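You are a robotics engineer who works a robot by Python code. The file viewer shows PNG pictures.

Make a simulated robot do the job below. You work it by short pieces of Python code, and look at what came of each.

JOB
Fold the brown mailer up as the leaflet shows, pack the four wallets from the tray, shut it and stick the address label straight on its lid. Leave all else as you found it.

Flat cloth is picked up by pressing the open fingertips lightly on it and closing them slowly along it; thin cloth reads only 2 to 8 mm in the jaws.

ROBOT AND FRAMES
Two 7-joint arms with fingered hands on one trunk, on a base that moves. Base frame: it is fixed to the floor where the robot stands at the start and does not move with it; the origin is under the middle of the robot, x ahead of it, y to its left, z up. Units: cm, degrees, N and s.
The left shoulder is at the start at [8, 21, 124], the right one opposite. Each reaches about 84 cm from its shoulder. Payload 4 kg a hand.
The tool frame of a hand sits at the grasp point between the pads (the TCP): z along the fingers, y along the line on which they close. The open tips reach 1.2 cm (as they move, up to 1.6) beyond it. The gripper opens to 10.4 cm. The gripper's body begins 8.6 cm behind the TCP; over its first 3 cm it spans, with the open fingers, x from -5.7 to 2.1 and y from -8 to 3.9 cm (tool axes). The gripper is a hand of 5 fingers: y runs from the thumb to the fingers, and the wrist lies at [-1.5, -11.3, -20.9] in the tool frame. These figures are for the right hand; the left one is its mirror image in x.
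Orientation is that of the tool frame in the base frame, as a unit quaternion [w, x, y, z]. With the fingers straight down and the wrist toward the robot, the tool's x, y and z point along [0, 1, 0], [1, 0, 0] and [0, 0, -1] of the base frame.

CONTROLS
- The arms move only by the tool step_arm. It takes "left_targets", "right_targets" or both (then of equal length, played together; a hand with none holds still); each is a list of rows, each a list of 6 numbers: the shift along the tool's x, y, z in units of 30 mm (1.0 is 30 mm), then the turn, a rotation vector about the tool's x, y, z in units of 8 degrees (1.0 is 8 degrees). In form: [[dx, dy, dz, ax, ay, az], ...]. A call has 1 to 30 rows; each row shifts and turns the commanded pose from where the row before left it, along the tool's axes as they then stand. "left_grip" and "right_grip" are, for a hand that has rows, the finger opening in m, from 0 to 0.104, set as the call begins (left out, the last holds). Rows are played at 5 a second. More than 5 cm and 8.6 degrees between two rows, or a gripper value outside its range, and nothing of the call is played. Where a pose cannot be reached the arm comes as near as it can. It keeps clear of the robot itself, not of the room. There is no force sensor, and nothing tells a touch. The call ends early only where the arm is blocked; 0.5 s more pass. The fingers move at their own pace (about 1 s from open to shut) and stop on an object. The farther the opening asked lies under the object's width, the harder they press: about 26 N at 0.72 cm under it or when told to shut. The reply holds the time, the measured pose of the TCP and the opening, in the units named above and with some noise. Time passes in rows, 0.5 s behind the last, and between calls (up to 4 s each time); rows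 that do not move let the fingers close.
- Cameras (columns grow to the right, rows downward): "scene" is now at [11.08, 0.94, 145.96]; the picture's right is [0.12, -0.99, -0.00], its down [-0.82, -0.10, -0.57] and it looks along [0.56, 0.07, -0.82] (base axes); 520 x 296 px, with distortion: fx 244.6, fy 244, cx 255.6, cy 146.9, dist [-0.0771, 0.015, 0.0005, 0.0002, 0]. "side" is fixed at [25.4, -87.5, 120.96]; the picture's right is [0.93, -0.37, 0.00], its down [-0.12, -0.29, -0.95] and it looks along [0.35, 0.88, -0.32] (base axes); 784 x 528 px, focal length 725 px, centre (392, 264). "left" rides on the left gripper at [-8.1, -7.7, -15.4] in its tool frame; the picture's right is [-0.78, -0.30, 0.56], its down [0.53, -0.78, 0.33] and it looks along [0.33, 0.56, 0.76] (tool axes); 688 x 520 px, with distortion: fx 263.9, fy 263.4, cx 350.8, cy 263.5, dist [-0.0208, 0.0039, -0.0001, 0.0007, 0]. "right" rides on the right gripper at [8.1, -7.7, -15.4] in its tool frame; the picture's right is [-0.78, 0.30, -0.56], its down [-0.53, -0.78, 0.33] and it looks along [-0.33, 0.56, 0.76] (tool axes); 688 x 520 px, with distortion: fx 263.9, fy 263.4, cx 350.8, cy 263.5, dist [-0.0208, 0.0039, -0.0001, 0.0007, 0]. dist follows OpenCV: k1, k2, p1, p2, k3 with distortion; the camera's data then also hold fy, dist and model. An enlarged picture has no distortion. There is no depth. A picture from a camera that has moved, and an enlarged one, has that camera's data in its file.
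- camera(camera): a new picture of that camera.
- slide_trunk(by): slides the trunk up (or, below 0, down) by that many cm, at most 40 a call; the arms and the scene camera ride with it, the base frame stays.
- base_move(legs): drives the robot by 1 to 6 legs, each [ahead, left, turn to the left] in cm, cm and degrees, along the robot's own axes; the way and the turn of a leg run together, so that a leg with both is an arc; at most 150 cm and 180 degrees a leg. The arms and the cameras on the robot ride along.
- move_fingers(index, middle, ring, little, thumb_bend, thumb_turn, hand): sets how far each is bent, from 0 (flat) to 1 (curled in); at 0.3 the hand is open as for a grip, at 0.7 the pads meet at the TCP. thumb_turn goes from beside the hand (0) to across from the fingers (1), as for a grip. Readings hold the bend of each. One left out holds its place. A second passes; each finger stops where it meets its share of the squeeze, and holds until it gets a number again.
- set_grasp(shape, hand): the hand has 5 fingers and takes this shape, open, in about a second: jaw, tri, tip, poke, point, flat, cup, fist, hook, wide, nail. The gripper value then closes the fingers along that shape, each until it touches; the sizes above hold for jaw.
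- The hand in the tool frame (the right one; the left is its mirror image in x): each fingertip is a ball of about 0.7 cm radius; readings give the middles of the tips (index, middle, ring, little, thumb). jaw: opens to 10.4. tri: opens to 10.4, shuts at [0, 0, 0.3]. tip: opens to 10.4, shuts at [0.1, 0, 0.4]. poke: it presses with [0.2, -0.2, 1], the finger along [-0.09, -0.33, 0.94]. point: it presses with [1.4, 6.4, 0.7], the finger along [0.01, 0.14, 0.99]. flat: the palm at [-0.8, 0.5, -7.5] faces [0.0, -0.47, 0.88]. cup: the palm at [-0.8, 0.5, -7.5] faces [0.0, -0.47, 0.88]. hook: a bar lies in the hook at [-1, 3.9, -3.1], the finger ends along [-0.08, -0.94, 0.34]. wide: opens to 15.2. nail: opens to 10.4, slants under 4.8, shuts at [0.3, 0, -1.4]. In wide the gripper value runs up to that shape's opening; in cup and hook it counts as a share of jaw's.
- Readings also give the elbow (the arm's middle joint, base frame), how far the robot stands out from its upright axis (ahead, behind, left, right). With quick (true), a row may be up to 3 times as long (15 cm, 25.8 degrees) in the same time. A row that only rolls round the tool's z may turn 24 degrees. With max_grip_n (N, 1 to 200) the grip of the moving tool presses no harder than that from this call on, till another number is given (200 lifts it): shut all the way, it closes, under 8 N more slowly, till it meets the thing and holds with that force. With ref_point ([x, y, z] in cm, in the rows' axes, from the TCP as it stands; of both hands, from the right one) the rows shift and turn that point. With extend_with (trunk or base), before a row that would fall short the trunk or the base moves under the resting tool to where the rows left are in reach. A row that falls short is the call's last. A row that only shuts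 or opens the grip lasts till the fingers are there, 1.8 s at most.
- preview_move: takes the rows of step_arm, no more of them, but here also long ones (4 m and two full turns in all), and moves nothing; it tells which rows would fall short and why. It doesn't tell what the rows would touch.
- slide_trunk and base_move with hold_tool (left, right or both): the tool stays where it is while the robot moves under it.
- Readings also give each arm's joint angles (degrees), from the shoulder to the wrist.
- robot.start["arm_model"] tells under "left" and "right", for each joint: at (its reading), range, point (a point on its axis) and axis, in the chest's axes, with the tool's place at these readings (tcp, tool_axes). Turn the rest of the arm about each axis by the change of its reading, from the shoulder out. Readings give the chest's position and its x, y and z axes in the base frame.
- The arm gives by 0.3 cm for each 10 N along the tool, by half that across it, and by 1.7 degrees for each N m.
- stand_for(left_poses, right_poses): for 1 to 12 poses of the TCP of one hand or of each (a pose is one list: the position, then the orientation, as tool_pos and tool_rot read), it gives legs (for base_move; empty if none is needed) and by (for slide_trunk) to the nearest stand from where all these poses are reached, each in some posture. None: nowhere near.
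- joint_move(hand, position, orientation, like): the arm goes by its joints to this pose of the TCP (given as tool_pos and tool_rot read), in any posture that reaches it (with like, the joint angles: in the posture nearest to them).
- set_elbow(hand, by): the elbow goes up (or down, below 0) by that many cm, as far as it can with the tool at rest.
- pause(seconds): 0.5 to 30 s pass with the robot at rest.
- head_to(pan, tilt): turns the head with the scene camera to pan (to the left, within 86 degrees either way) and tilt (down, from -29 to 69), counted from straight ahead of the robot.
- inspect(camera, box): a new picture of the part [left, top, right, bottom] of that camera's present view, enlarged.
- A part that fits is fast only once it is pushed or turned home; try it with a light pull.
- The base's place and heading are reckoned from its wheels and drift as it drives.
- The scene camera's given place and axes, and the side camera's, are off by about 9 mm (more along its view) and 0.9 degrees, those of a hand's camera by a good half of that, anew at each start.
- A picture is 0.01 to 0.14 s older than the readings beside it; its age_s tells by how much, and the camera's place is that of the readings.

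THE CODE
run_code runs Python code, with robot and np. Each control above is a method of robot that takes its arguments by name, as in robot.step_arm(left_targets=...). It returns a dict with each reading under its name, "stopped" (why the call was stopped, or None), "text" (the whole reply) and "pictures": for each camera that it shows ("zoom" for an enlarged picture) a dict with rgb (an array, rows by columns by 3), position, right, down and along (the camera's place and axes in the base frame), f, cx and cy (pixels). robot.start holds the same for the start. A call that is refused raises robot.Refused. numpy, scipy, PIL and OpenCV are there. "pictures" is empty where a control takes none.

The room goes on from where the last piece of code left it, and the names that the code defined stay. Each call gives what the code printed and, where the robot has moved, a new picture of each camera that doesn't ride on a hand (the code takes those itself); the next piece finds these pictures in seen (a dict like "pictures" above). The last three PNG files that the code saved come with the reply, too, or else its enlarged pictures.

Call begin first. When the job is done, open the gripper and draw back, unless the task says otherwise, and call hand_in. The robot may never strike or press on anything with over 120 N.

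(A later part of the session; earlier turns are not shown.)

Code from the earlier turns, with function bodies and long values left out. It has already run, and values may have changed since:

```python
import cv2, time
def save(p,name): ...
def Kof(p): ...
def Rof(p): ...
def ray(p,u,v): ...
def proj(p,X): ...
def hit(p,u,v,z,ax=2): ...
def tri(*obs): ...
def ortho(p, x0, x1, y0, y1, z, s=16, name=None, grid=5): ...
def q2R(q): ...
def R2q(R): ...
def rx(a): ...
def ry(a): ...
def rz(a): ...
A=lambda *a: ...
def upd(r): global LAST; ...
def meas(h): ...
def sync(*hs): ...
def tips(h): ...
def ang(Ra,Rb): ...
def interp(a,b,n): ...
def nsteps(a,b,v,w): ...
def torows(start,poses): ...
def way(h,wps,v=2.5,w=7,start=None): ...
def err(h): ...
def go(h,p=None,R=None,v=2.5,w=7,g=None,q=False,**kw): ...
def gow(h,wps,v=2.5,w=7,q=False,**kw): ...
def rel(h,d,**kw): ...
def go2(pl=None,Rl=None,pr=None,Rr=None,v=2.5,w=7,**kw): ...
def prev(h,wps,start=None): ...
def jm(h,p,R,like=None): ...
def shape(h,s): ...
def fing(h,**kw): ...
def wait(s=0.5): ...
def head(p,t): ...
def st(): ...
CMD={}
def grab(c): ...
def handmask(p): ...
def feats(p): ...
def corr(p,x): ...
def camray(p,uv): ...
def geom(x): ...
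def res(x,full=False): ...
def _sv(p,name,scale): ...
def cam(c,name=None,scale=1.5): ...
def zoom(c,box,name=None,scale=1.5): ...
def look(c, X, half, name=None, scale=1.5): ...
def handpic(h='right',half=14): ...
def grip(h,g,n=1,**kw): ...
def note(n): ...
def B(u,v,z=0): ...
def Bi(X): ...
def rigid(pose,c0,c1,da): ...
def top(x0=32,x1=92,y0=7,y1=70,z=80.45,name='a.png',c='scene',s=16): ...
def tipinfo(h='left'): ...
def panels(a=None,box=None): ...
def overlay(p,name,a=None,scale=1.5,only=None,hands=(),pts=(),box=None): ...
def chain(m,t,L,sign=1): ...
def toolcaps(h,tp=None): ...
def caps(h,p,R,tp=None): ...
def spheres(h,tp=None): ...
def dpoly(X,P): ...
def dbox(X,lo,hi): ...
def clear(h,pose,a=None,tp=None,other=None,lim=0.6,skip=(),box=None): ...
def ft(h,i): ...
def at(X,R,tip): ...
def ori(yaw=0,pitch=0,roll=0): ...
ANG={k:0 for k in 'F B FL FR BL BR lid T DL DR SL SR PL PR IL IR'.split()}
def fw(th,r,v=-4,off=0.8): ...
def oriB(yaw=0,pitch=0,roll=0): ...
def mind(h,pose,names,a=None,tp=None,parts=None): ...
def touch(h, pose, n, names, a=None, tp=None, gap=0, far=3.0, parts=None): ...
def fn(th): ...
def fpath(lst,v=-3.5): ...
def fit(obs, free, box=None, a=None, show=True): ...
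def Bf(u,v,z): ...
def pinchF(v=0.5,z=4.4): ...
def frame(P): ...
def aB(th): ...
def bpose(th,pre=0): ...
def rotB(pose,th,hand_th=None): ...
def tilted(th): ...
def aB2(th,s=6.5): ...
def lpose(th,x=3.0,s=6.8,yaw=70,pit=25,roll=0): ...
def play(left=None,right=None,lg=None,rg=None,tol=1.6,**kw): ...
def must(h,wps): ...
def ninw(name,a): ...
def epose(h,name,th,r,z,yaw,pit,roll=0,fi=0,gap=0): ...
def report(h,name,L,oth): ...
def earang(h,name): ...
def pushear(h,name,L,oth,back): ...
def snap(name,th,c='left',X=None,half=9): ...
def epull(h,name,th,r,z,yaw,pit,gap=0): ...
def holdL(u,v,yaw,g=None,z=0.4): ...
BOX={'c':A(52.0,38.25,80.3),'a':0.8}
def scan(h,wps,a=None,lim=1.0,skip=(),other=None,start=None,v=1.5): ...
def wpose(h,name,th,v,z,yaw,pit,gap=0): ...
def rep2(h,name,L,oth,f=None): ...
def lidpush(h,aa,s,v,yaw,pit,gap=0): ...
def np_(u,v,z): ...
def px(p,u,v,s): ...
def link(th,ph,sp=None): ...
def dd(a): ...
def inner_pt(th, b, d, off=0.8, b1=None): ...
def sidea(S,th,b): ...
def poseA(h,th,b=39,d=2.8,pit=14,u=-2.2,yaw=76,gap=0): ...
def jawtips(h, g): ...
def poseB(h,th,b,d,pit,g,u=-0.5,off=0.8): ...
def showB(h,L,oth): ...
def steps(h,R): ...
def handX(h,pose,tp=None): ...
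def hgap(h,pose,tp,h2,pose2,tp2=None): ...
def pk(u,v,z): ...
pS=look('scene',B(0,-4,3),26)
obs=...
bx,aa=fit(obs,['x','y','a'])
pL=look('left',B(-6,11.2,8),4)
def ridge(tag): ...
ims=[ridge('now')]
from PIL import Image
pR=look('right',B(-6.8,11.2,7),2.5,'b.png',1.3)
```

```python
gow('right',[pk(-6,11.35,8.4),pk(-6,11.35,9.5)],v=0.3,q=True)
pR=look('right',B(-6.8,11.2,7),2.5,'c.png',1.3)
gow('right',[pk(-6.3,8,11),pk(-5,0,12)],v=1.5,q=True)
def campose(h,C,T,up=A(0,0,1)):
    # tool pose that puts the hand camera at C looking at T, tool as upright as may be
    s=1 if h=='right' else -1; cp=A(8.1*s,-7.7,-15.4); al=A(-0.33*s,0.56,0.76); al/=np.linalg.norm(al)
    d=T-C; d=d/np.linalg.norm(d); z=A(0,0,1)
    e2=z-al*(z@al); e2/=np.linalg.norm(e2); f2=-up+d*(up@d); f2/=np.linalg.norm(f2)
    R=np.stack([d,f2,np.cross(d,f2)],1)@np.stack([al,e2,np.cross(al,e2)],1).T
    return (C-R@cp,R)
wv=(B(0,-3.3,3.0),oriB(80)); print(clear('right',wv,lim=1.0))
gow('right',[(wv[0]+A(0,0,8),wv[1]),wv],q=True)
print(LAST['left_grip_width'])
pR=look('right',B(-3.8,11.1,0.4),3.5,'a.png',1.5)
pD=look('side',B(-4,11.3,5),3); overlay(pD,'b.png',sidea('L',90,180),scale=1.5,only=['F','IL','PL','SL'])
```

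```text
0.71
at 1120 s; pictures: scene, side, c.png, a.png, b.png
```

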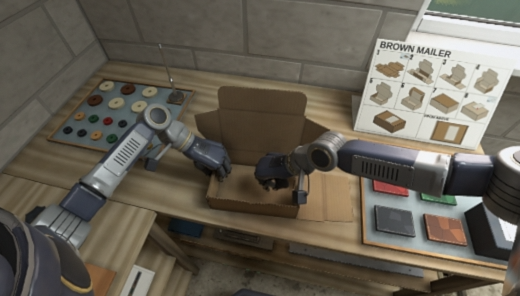

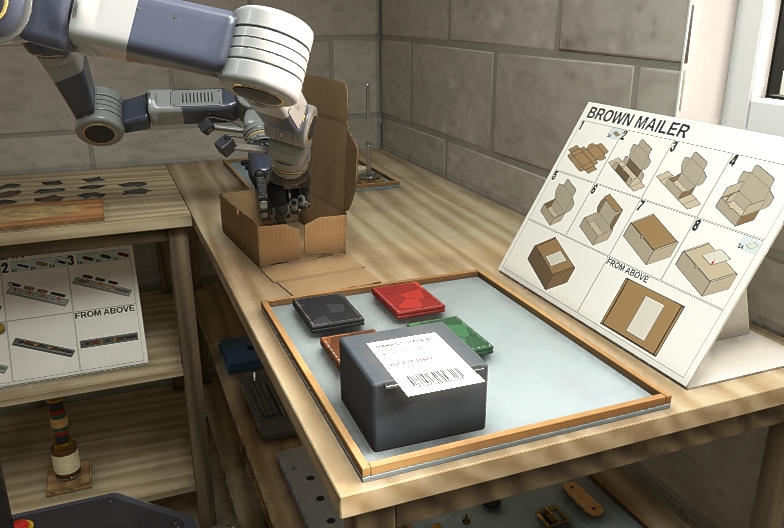

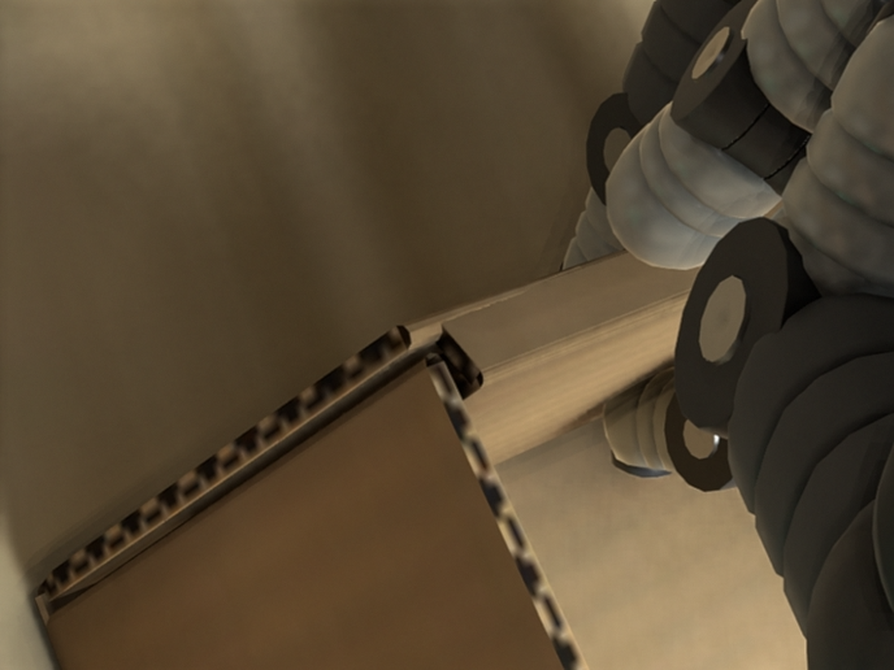

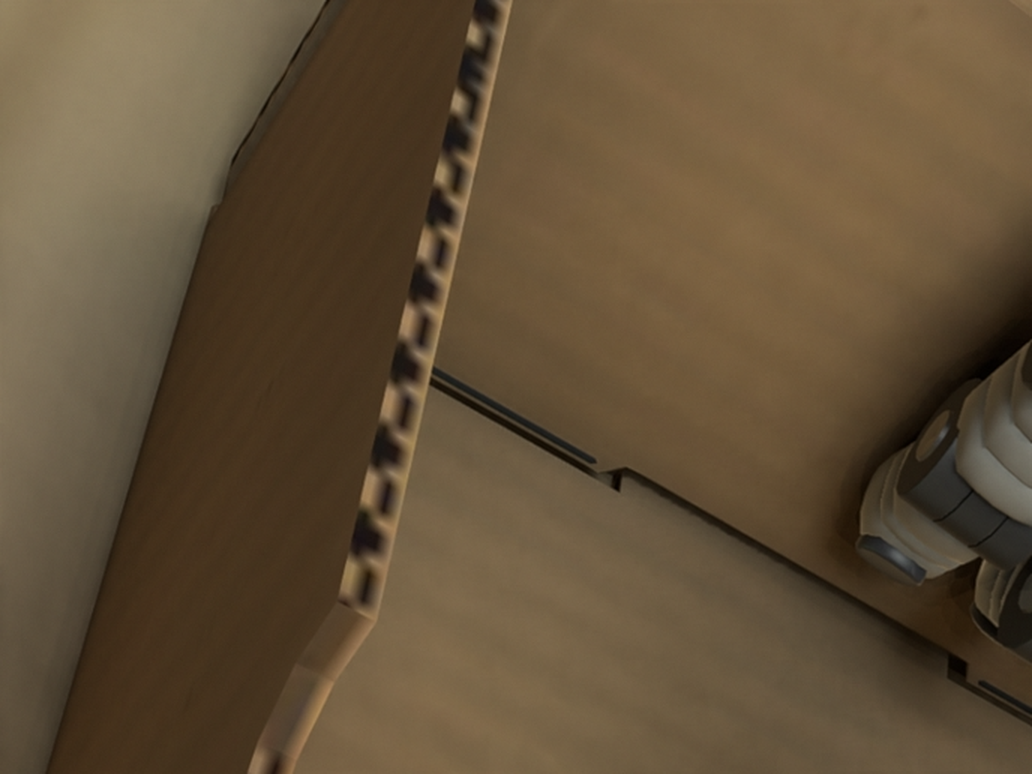

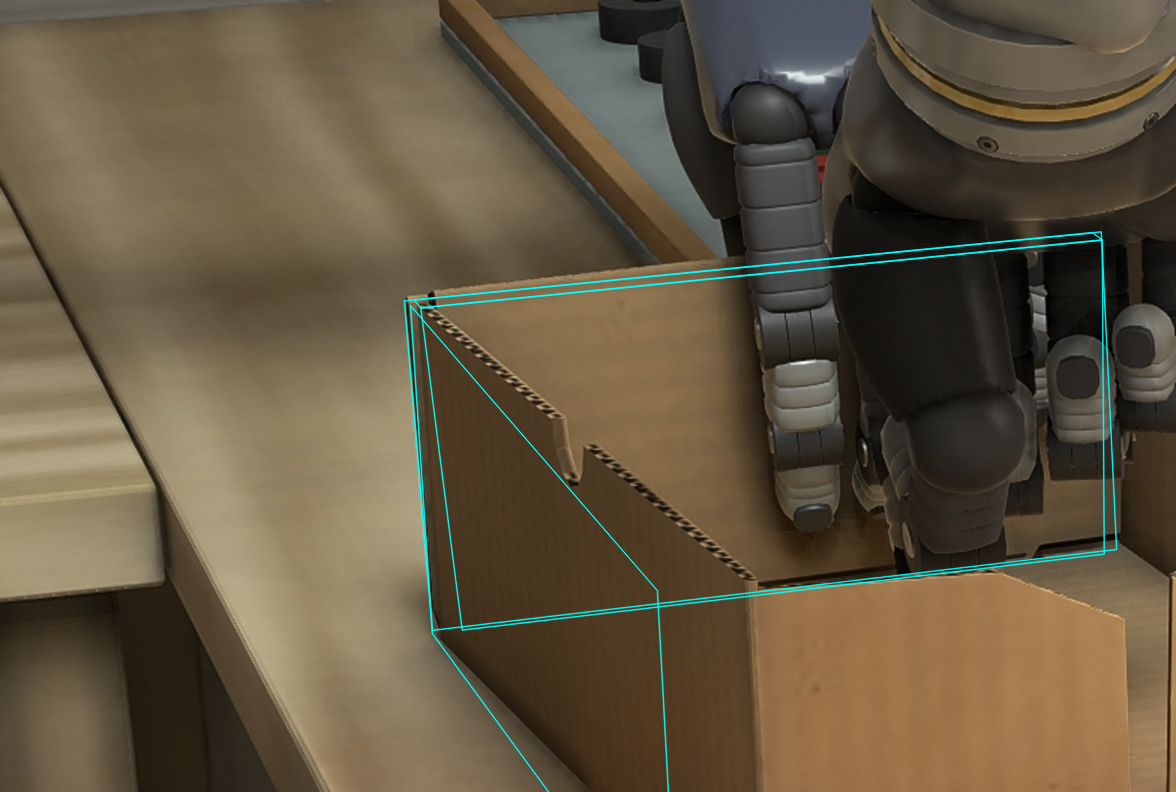

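```python
ims=[]
for g in (1.3,1.8,2.5):
    grip('left',g,3); print(LAST['left_grip_width'])
    p=look('right',B(-2.5,11.1,0.4),3.0); ims.append(cv2.resize(p['rgb'],(688,520)))
Image.fromarray(np.vstack([np.hstack(ims[:2]),np.hstack([ims[2],ims[2]*0])])).save('a.png')
```

```text
1.12
1.53
2.42
at 1123 s; pictures: scene, side, a.png
```

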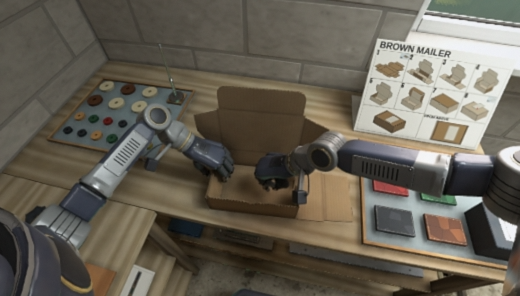

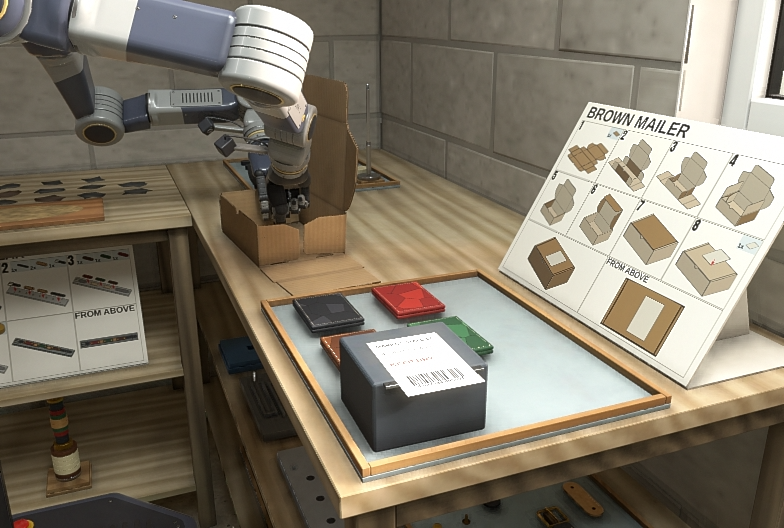

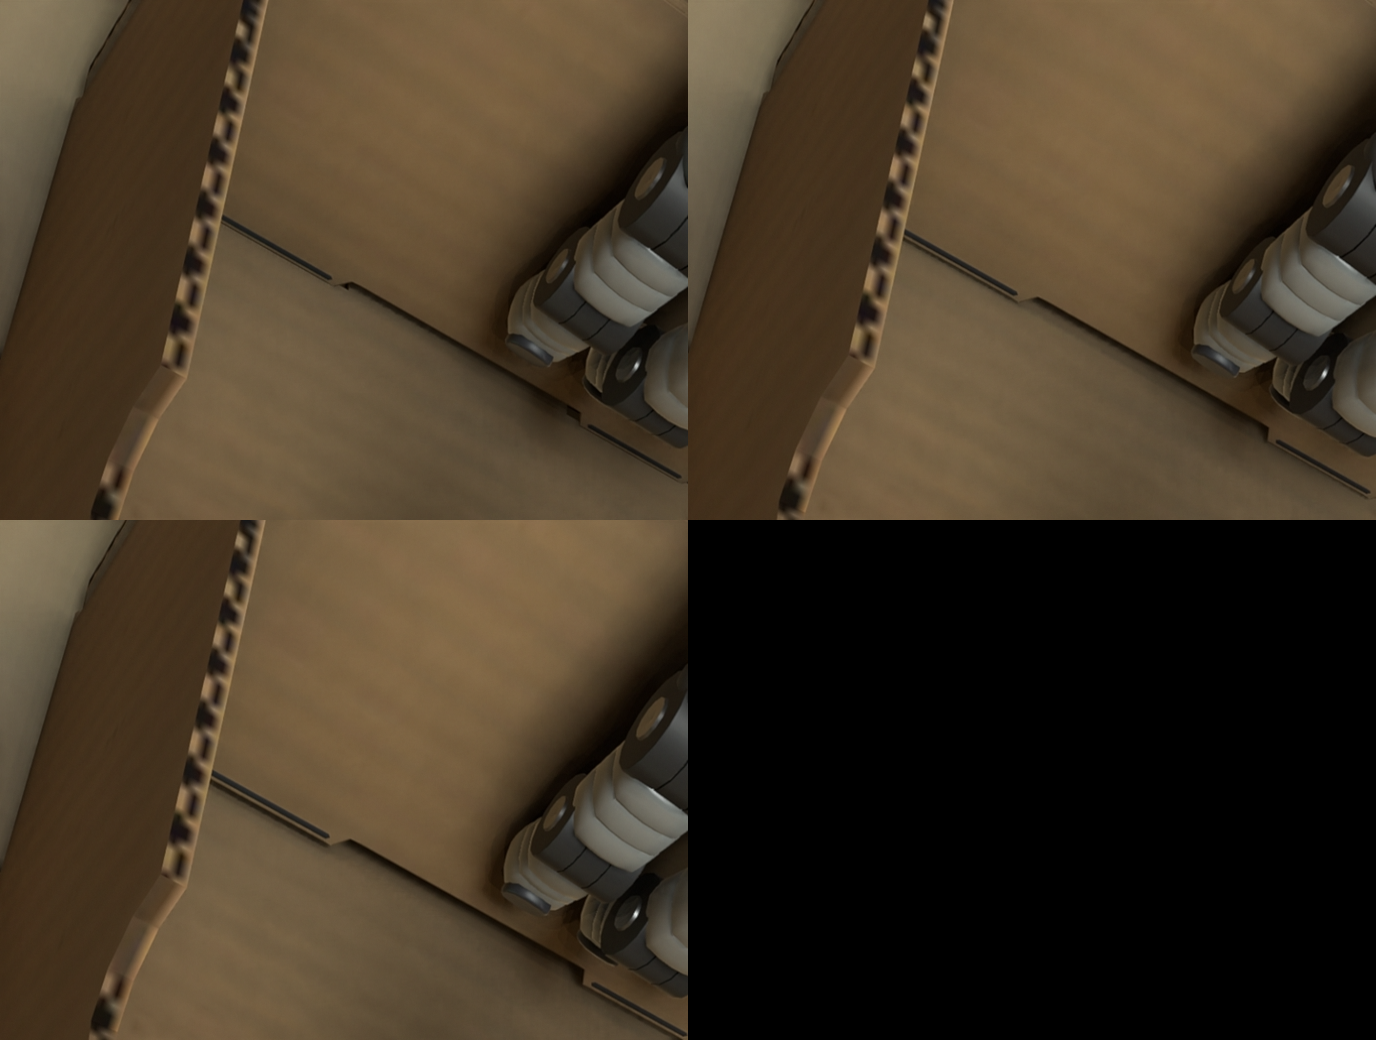

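```python
grip('left',0.7,4); print(LAST['left_grip_width'])
p=look('right',B(-2.5,11.1,0.4),3.0,'c.png',1.0)
gow('right',[(wv[0]+A(0,0,9),wv[1]),pk(-6.5,3,12)],q=True)
pS=look('scene',B(0,-4,3),26); overlay(pS,'a.png',scale=2.6)
pR=look('right',B(-4,10,5),10); overlay(pR,'b.png',scale=1.6)
```

```text
1.07
at 1128 s; pictures: scene, side, c.png, a.png, b.png
```

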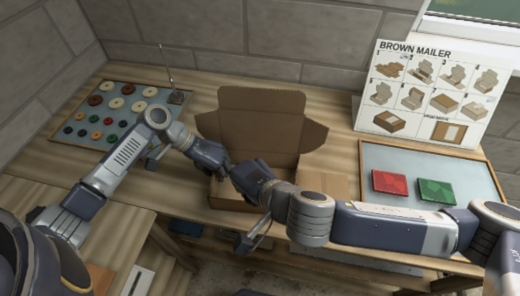

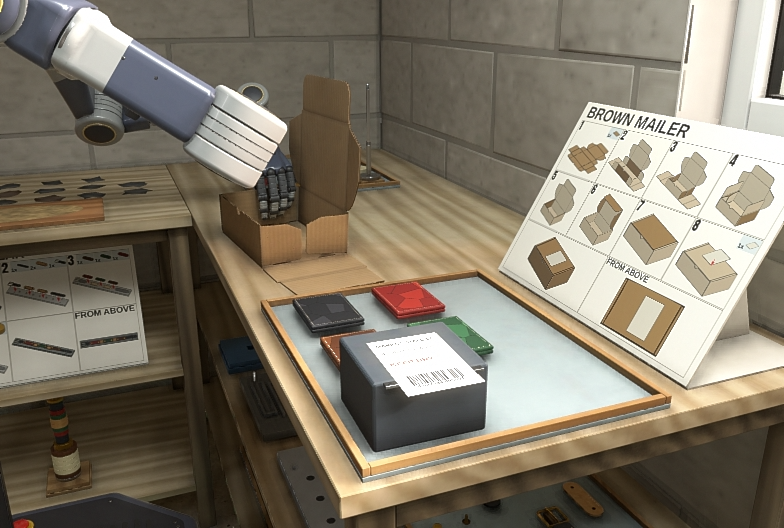

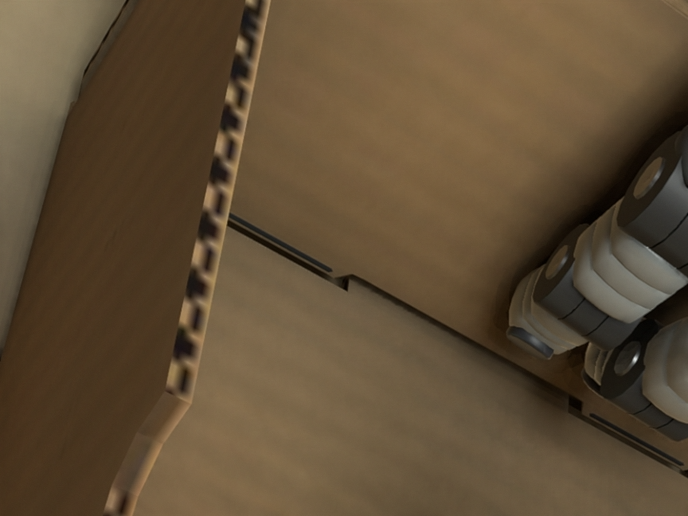

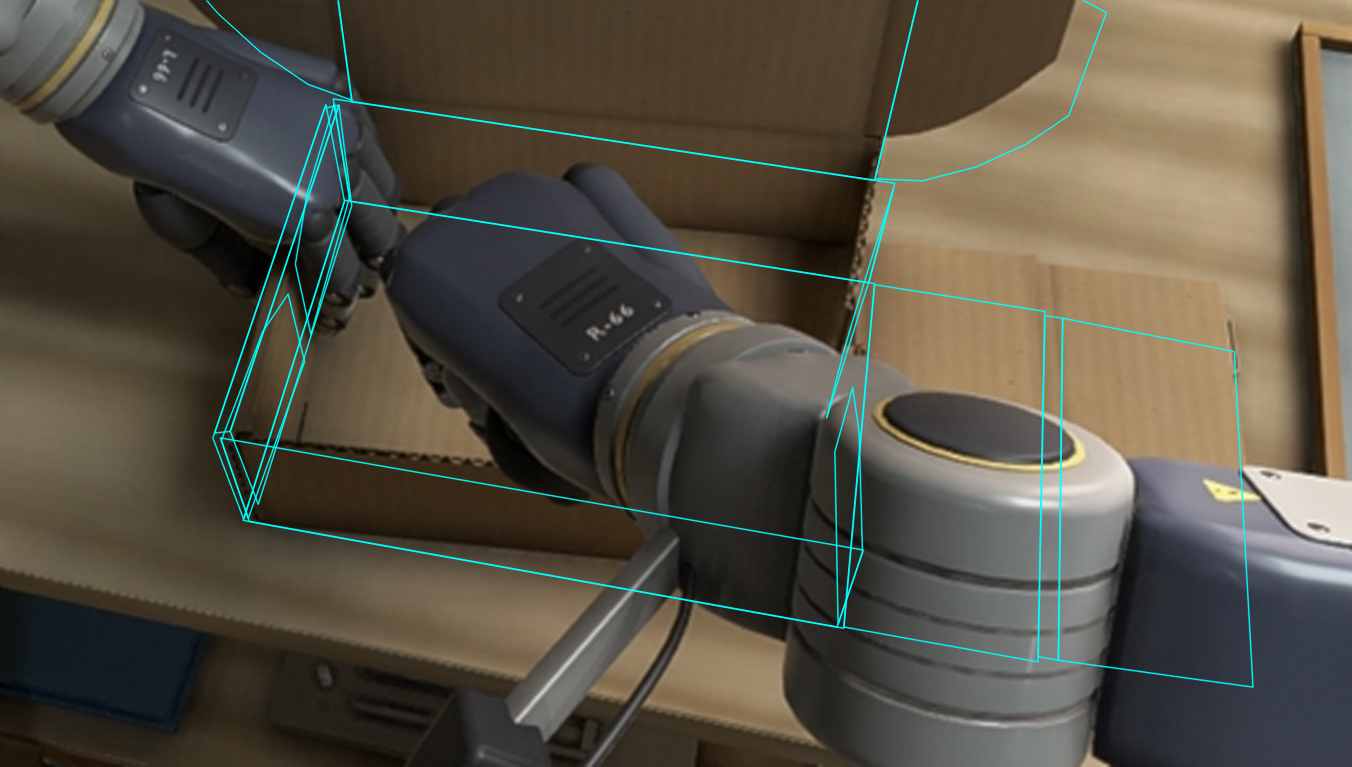

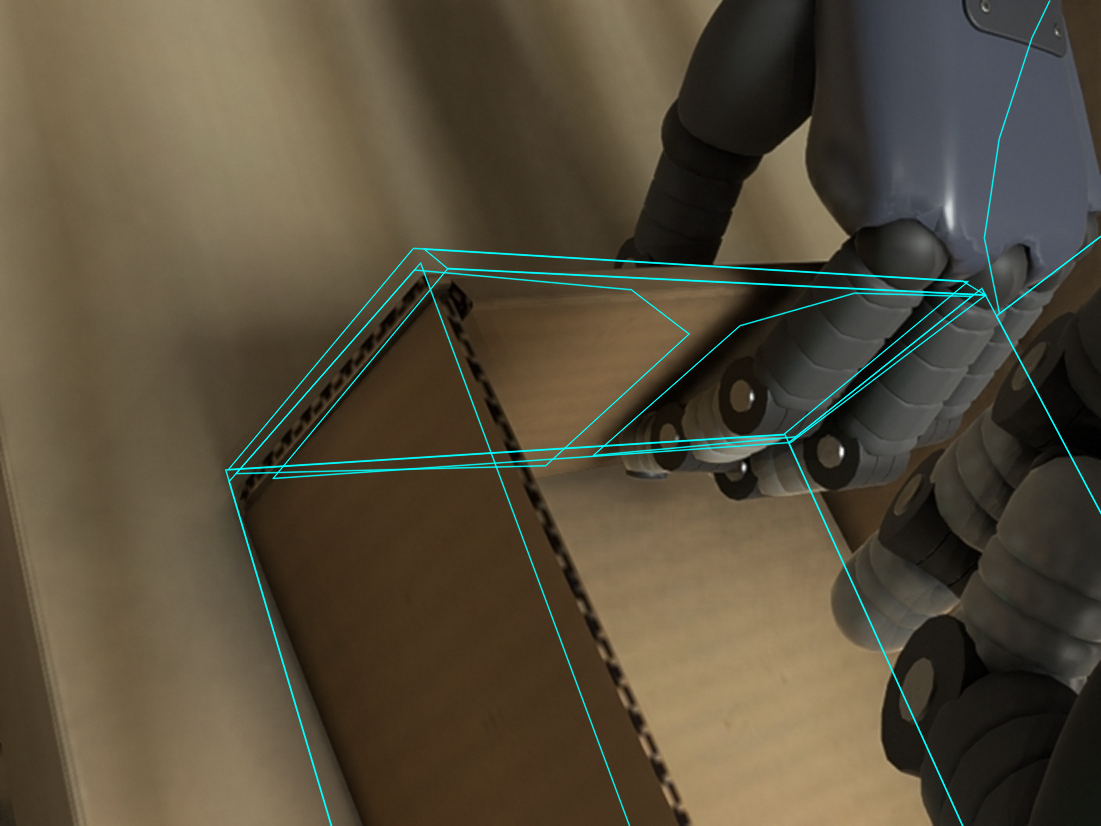

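```python
obs=[(pS,'IR',2,1220,283,2.6),(pS,'SR',2,1035,255,2.6),(pS,'SL',2,228,437,2.6),(pS,'B',1,884,137,2.6),(pR,'SL',2,424,275,1.6),(pR,'SL',3,240,502,1.6)]
bx,aa=fit(obs,['x','y','a']); BOX.update(bx); ANG.update(PL=68,IL=113)
print('ridge by right cam',Bi(hit(*px(pR,473,302,1.6),80.3+7.7)))
Rk=oriB(44,19,-2)
P=[pk(-6.3,9,10.5),pk(-6,11.2,9.0)]
for w in P+[pk(-6,11.2,8.2)]: print(hgap('right',w,None,'left',meas('left')))
must('right',P+[pk(-6,11.2,6)])
gow('right',P,v=1,q=True); print(Bi(tips('right')[0]),err('right'))
pR=look('right',B(-6,11.2,8),4); overlay(pR,'b.png',scale=1.3,only=['PL','F'],pts=[tips('right')[0],B(*Bi(tips('right')[0])[:2],7.6)])
pL=look('left',B(-6,11.2,8),4); overlay(pL,'c.png',scale=1.3,only=['PL','F'],pts=[tips('right')[0],B(*Bi(tips('right')[0])[:2],7.6)])
```

```text
fit {'c': array([53.57, 37.72, 80.3 ]), 'a': np.float64(6.368276339014101)} {} res [0.17 0.2  0.16 0.16 0.21 0.08]
ridge by right cam [-7.34 11.2   7.7 ]
(np.float64(2.9), np.str_('md1'), np.str_('palm'))
(np.float64(1.4), np.str_('rg1'), np.str_('palm'))
(np.float64(0.8), np.str_('rg1'), np.str_('palm'))
[-5.74 11.21  8.91] (array([ 0.2 ,  0.04, -0.12]), np.float64(0.25))
at 1130 s; pictures: scene, side, b.png, c.png
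```

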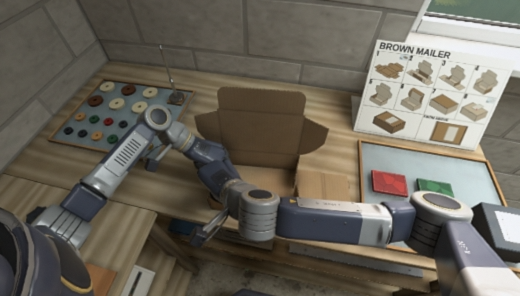

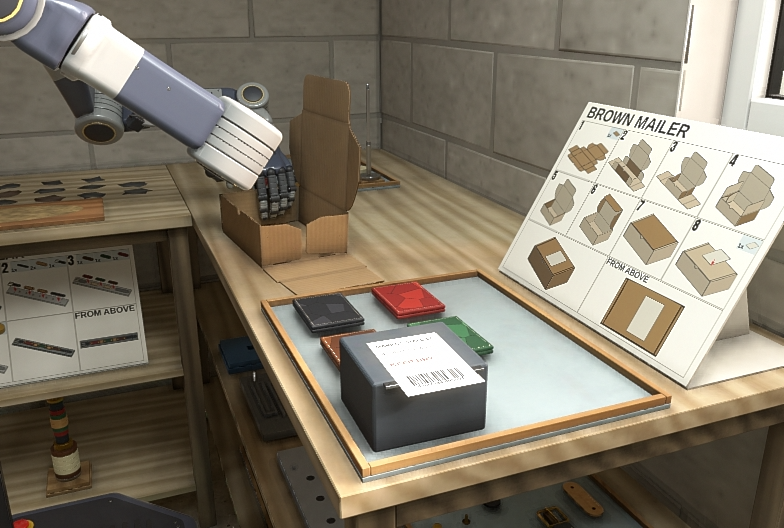

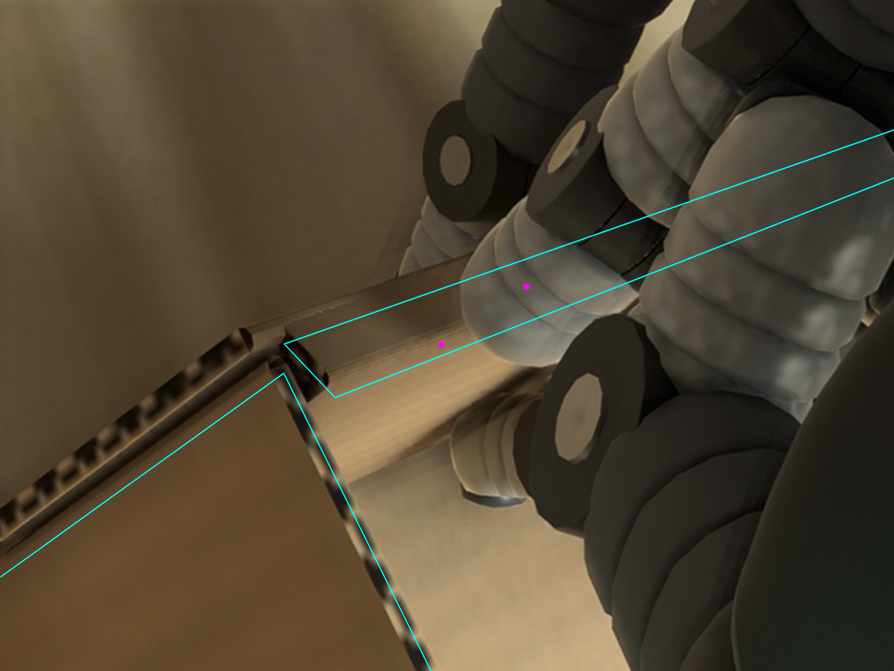

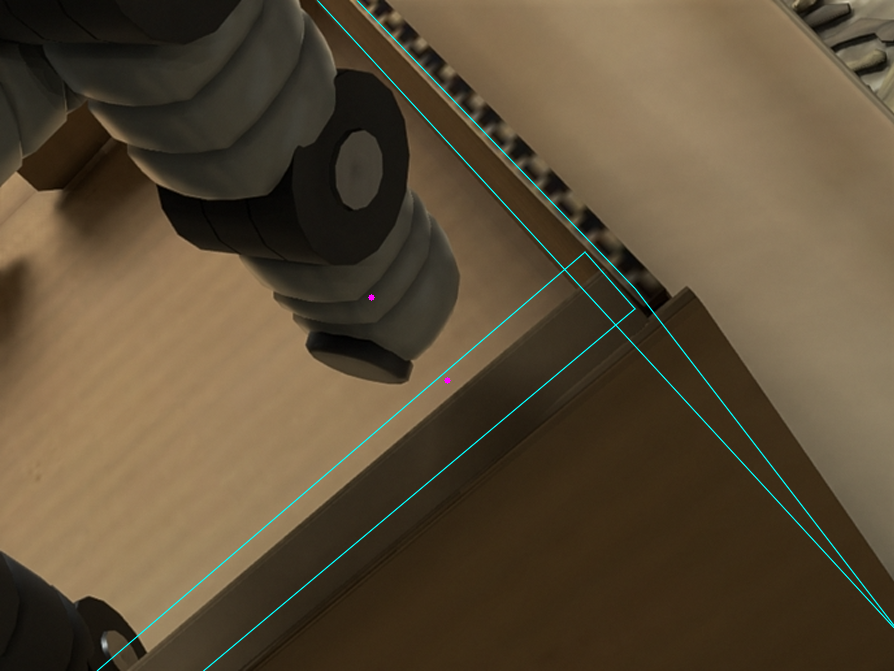

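```python
def ridge(tag):
    print(tag,Bi(tips('right')[0]),err('right'),LAST['right_fingertips'][0],LAST['left_grip_width'])
    p=look('right',B(-7,11.3,7.4),2); return cv2.resize(p['rgb'],(688,520))
gow('right',[pk(-6.5,11.4,8.9),pk(-6.5,11.4,8.1)],v=0.3,q=True); ims=[ridge(8.1)]
for z in (7.2,6.8,6.4):
    play(right=way('right',[pk(-6.5,11.4,z)],v=0.2),tol=2.6); ims.append(ridge(z))
Image.fromarray(np.vstack([np.hstack(ims[:2]),np.hstack(ims[2:])])).save('a.png')
```

```text
8.1 [-6.49 11.49  8.24] (array([-0.06,  0.09,  0.11]), np.float64(0.28)) [0.24, 0.04, 0.21] 0.6
7.2 [-6.39 11.4   7.98] (array([0.05, 0.02, 0.75]), np.float64(0.68)) [0.24, 0.04, 0.21] 0.6
6.8 [-6.41 11.45  7.96] (array([0.03, 0.06, 1.13]), np.float64(1.05)) [0.24, 0.04, 0.21] 0.6
6.4 [-6.41 11.53  7.9 ] (array([-0.04,  0.13,  1.59]), np.float64(1.52)) [0.21, 0.04, 0.34] 0.6
at 1134 s; pictures: scene, side, a.png
```

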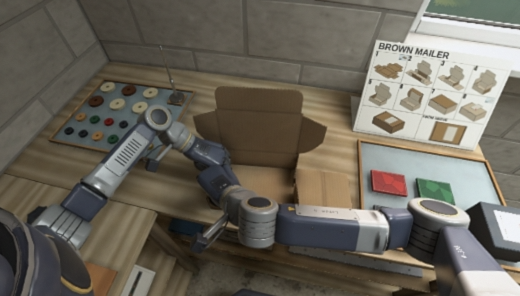

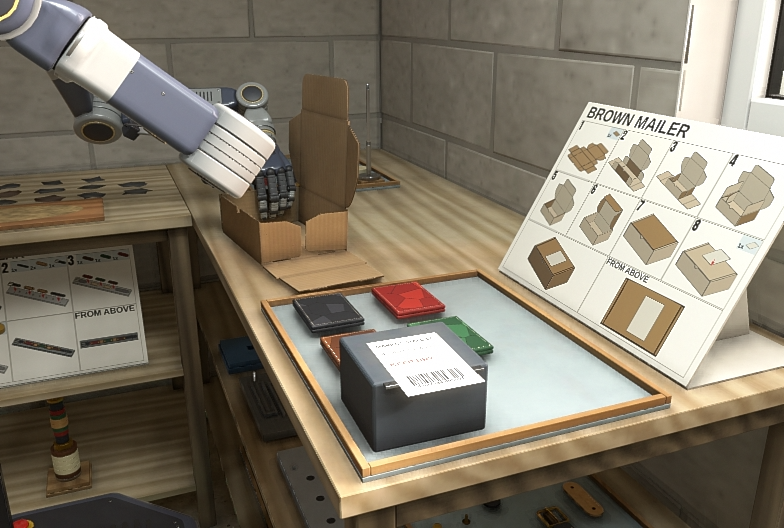

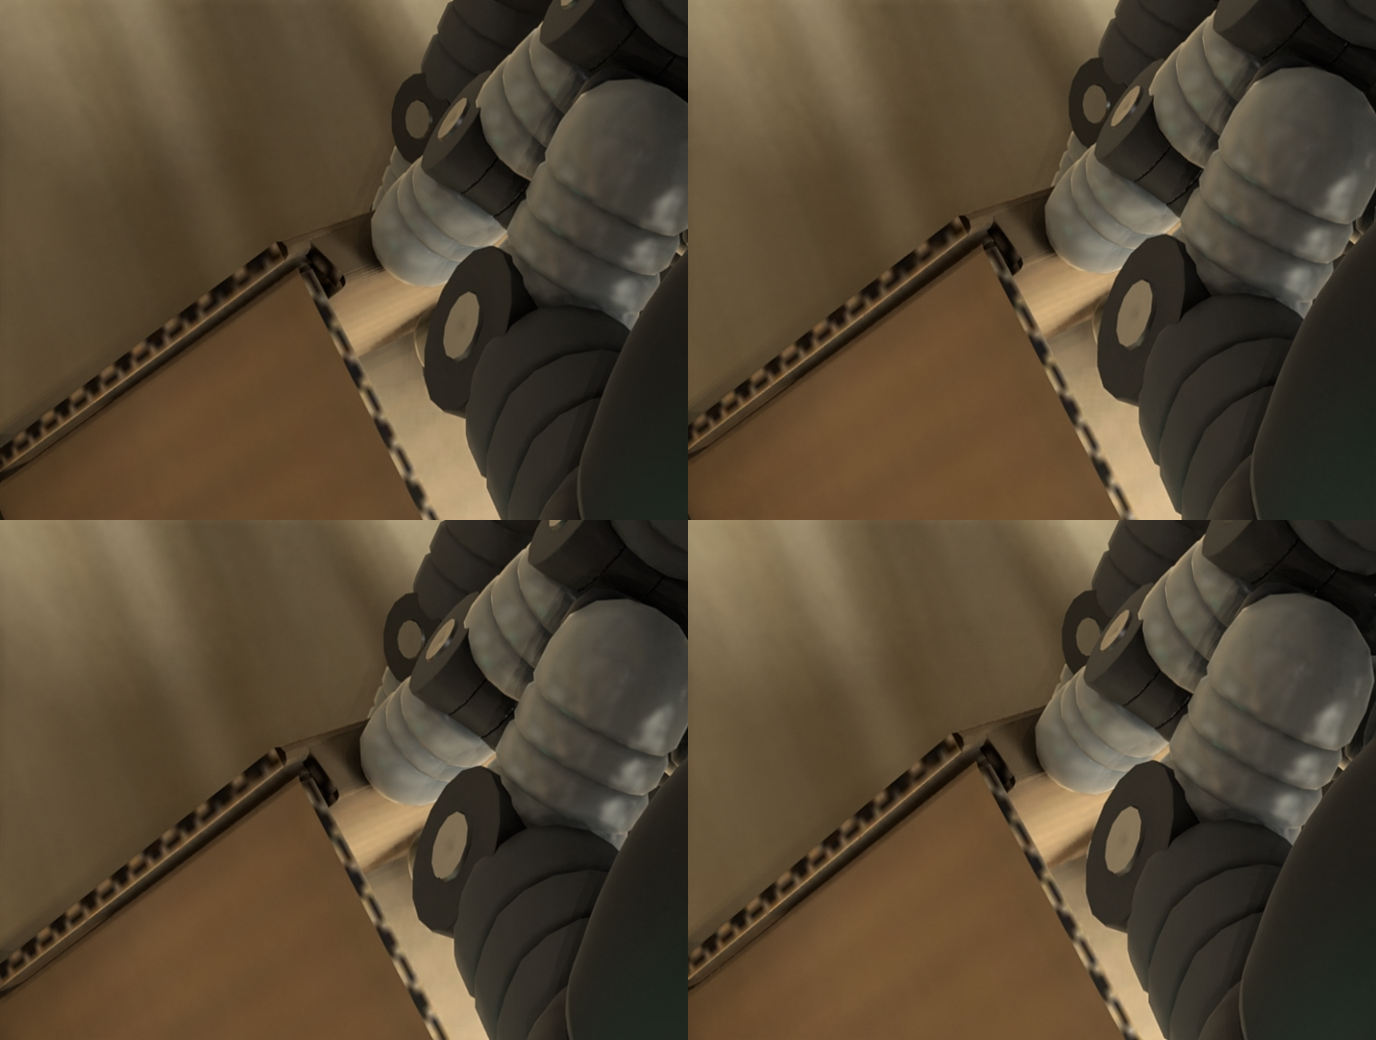

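```python
play(right=way('right',[pk(-6.5,11.4,7.0)],v=0.2),tol=2.6)
grip('left',1.6,3,tol=2.6); print(LAST['left_grip_width'])
ims=[ridge('loose')]
gow('right',[pk(-6.5,11.4,8.3),pk(-6.5,11.4,9.0)],v=0.3,q=True); ims.append(ridge('off'))
Image.fromarray(np.hstack(ims)).save('c.png')
gow('right',[pk(-6.3,8,11),pk(-5,0,12)],v=1.5,q=True)
wv=(B(0.8,-3.3,4.0),oriB(84)); print(clear('right',wv,lim=1.0))
gow('right',[(wv[0]+A(0,0,7),wv[1]),wv],q=True)
pR=look('right',B(-2.5,11.1,0.4),3.5,'a.png',1.5)
grip('left',3.0,4); print(LAST['left_grip_width'])
pR=look('right',B(-2.5,11.1,0.4),3.5,'b.png',1.5)
```

```text
1.49
loose [-6.43 11.39  7.78] (array([0.14, 0.09, 0.89]), np.float64(1.02)) [0.28, -0.15, 0.29] 1.49
off [-6.44 11.52  8.9 ] (array([-0.03,  0.1 , -0.03]), np.float64(0.25)) [0.25, 0.04, 0.31] 1.49
palm/lid:0.9
2.8
at 1145 s; pictures: scene, side, c.png, a.png, b.png
```

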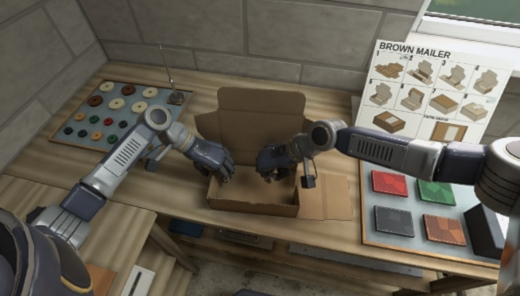

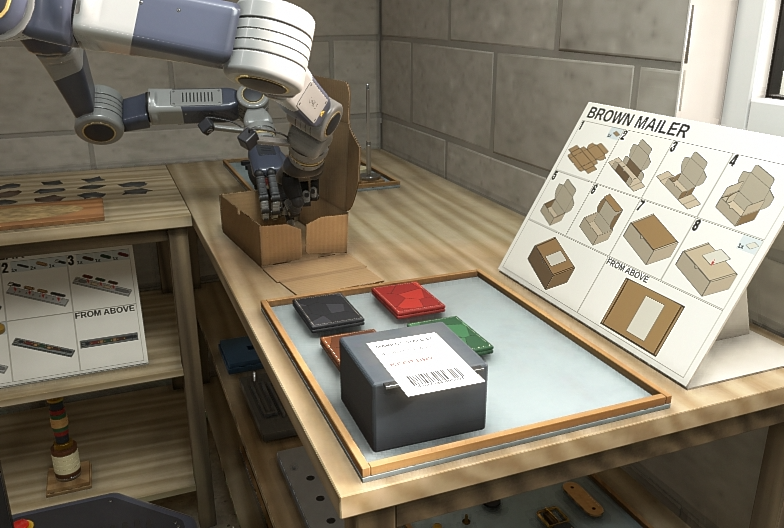

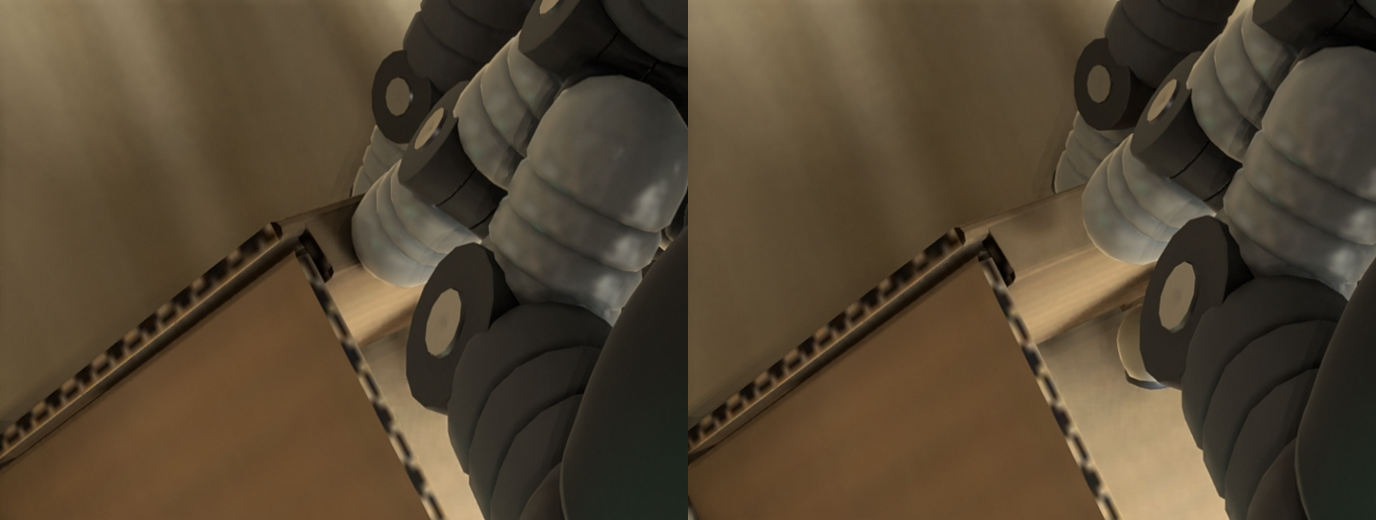

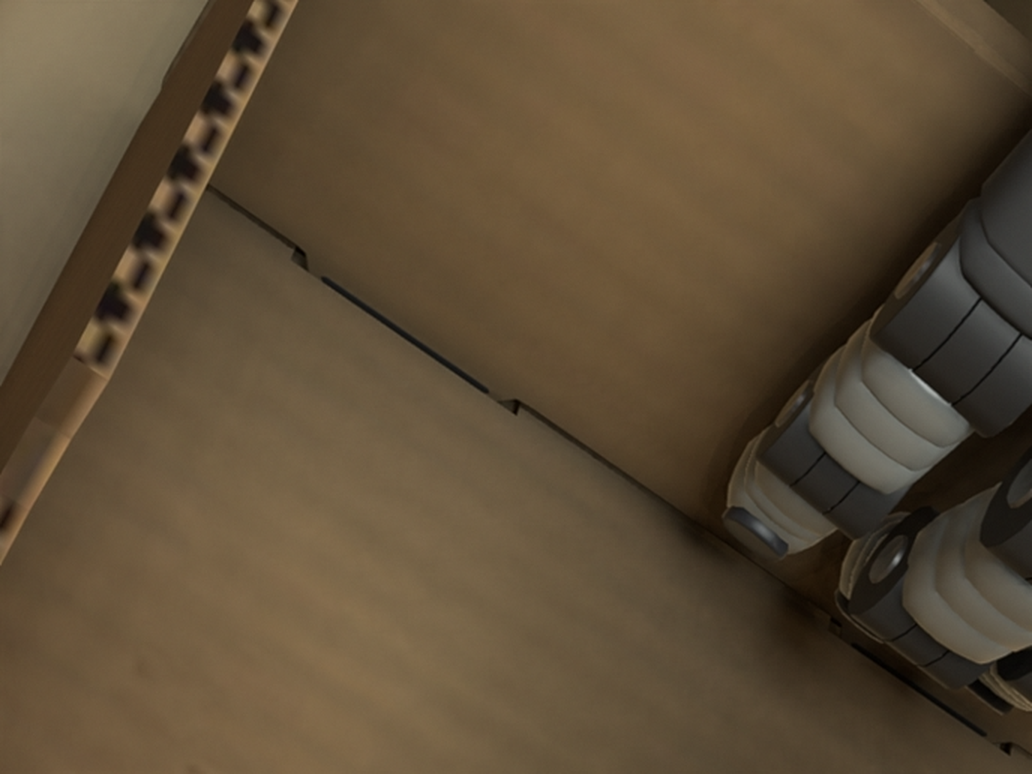

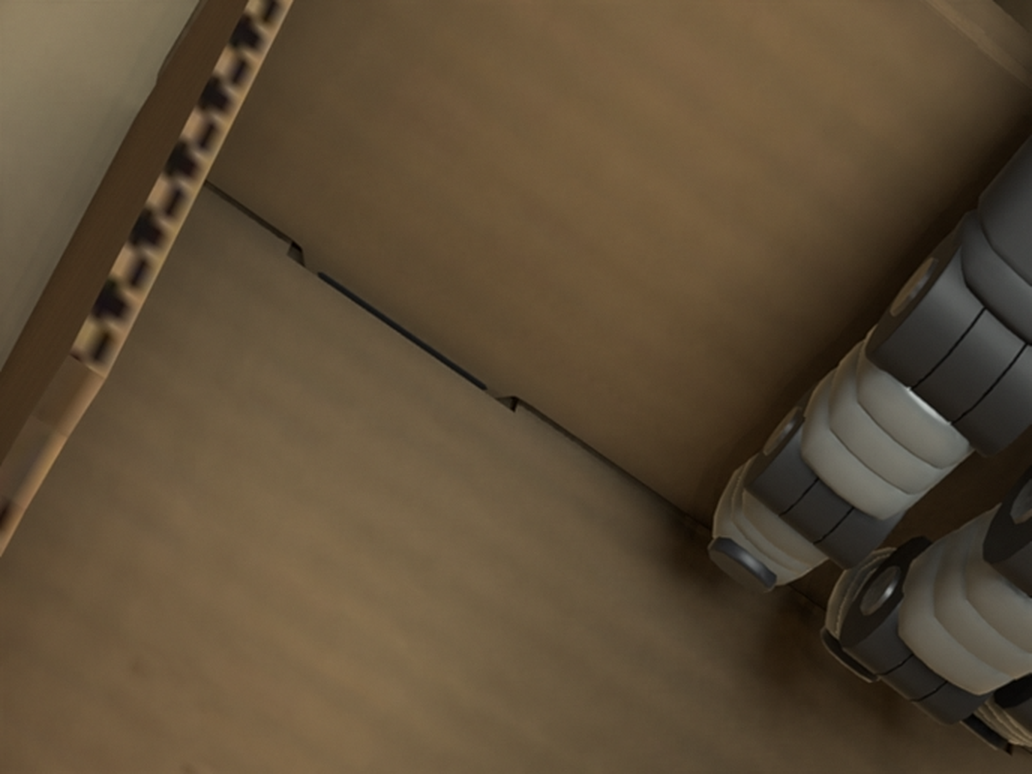

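```python
ANG.update(SL=90,PL=87,IL=94)
gow('right',[(wv[0]+A(0,0,9),wv[1])],q=True); gow('right',[(A(50,12,97),ori(80))],q=True)
w=CMD['left']; print(w[0],Bi(w[0]))
Rm=ori(-87,8)
P=[(w[0]+A(-0.3,2.5,0.3),ori(-89,8)),(w[0]+A(-0.8,8.3,0.3),Rm)]
must('left',P); gow('left',P,v=0.5,w=2,q=True)
gow('left',[(P[-1][0]+A(0,-0.8,0),Rm)],v=0.5,q=True); grip('left',4.5,3); rel('left',[0,0,8],v=1.5,q=True); rel('left',[-2,7,3],q=True)
BOX['c']=A(52.5,45,80.3); BOX['a']=2
pS=look('scene',B(0,-6,3),27); overlay(pS,'a.png',scale=2.6)
pL=look('left',B(0,2,3),17); overlay(pL,'b.png',scale=1.6)
pR=look('right',B(0,-8,3),20); overlay(pR,'c.png',scale=1.6)
```

```text
[53.22 49.23 82.75] [ 0.93 11.48  2.45]
at 1158 s; pictures: scene, side, a.png, b.png, c.png
```

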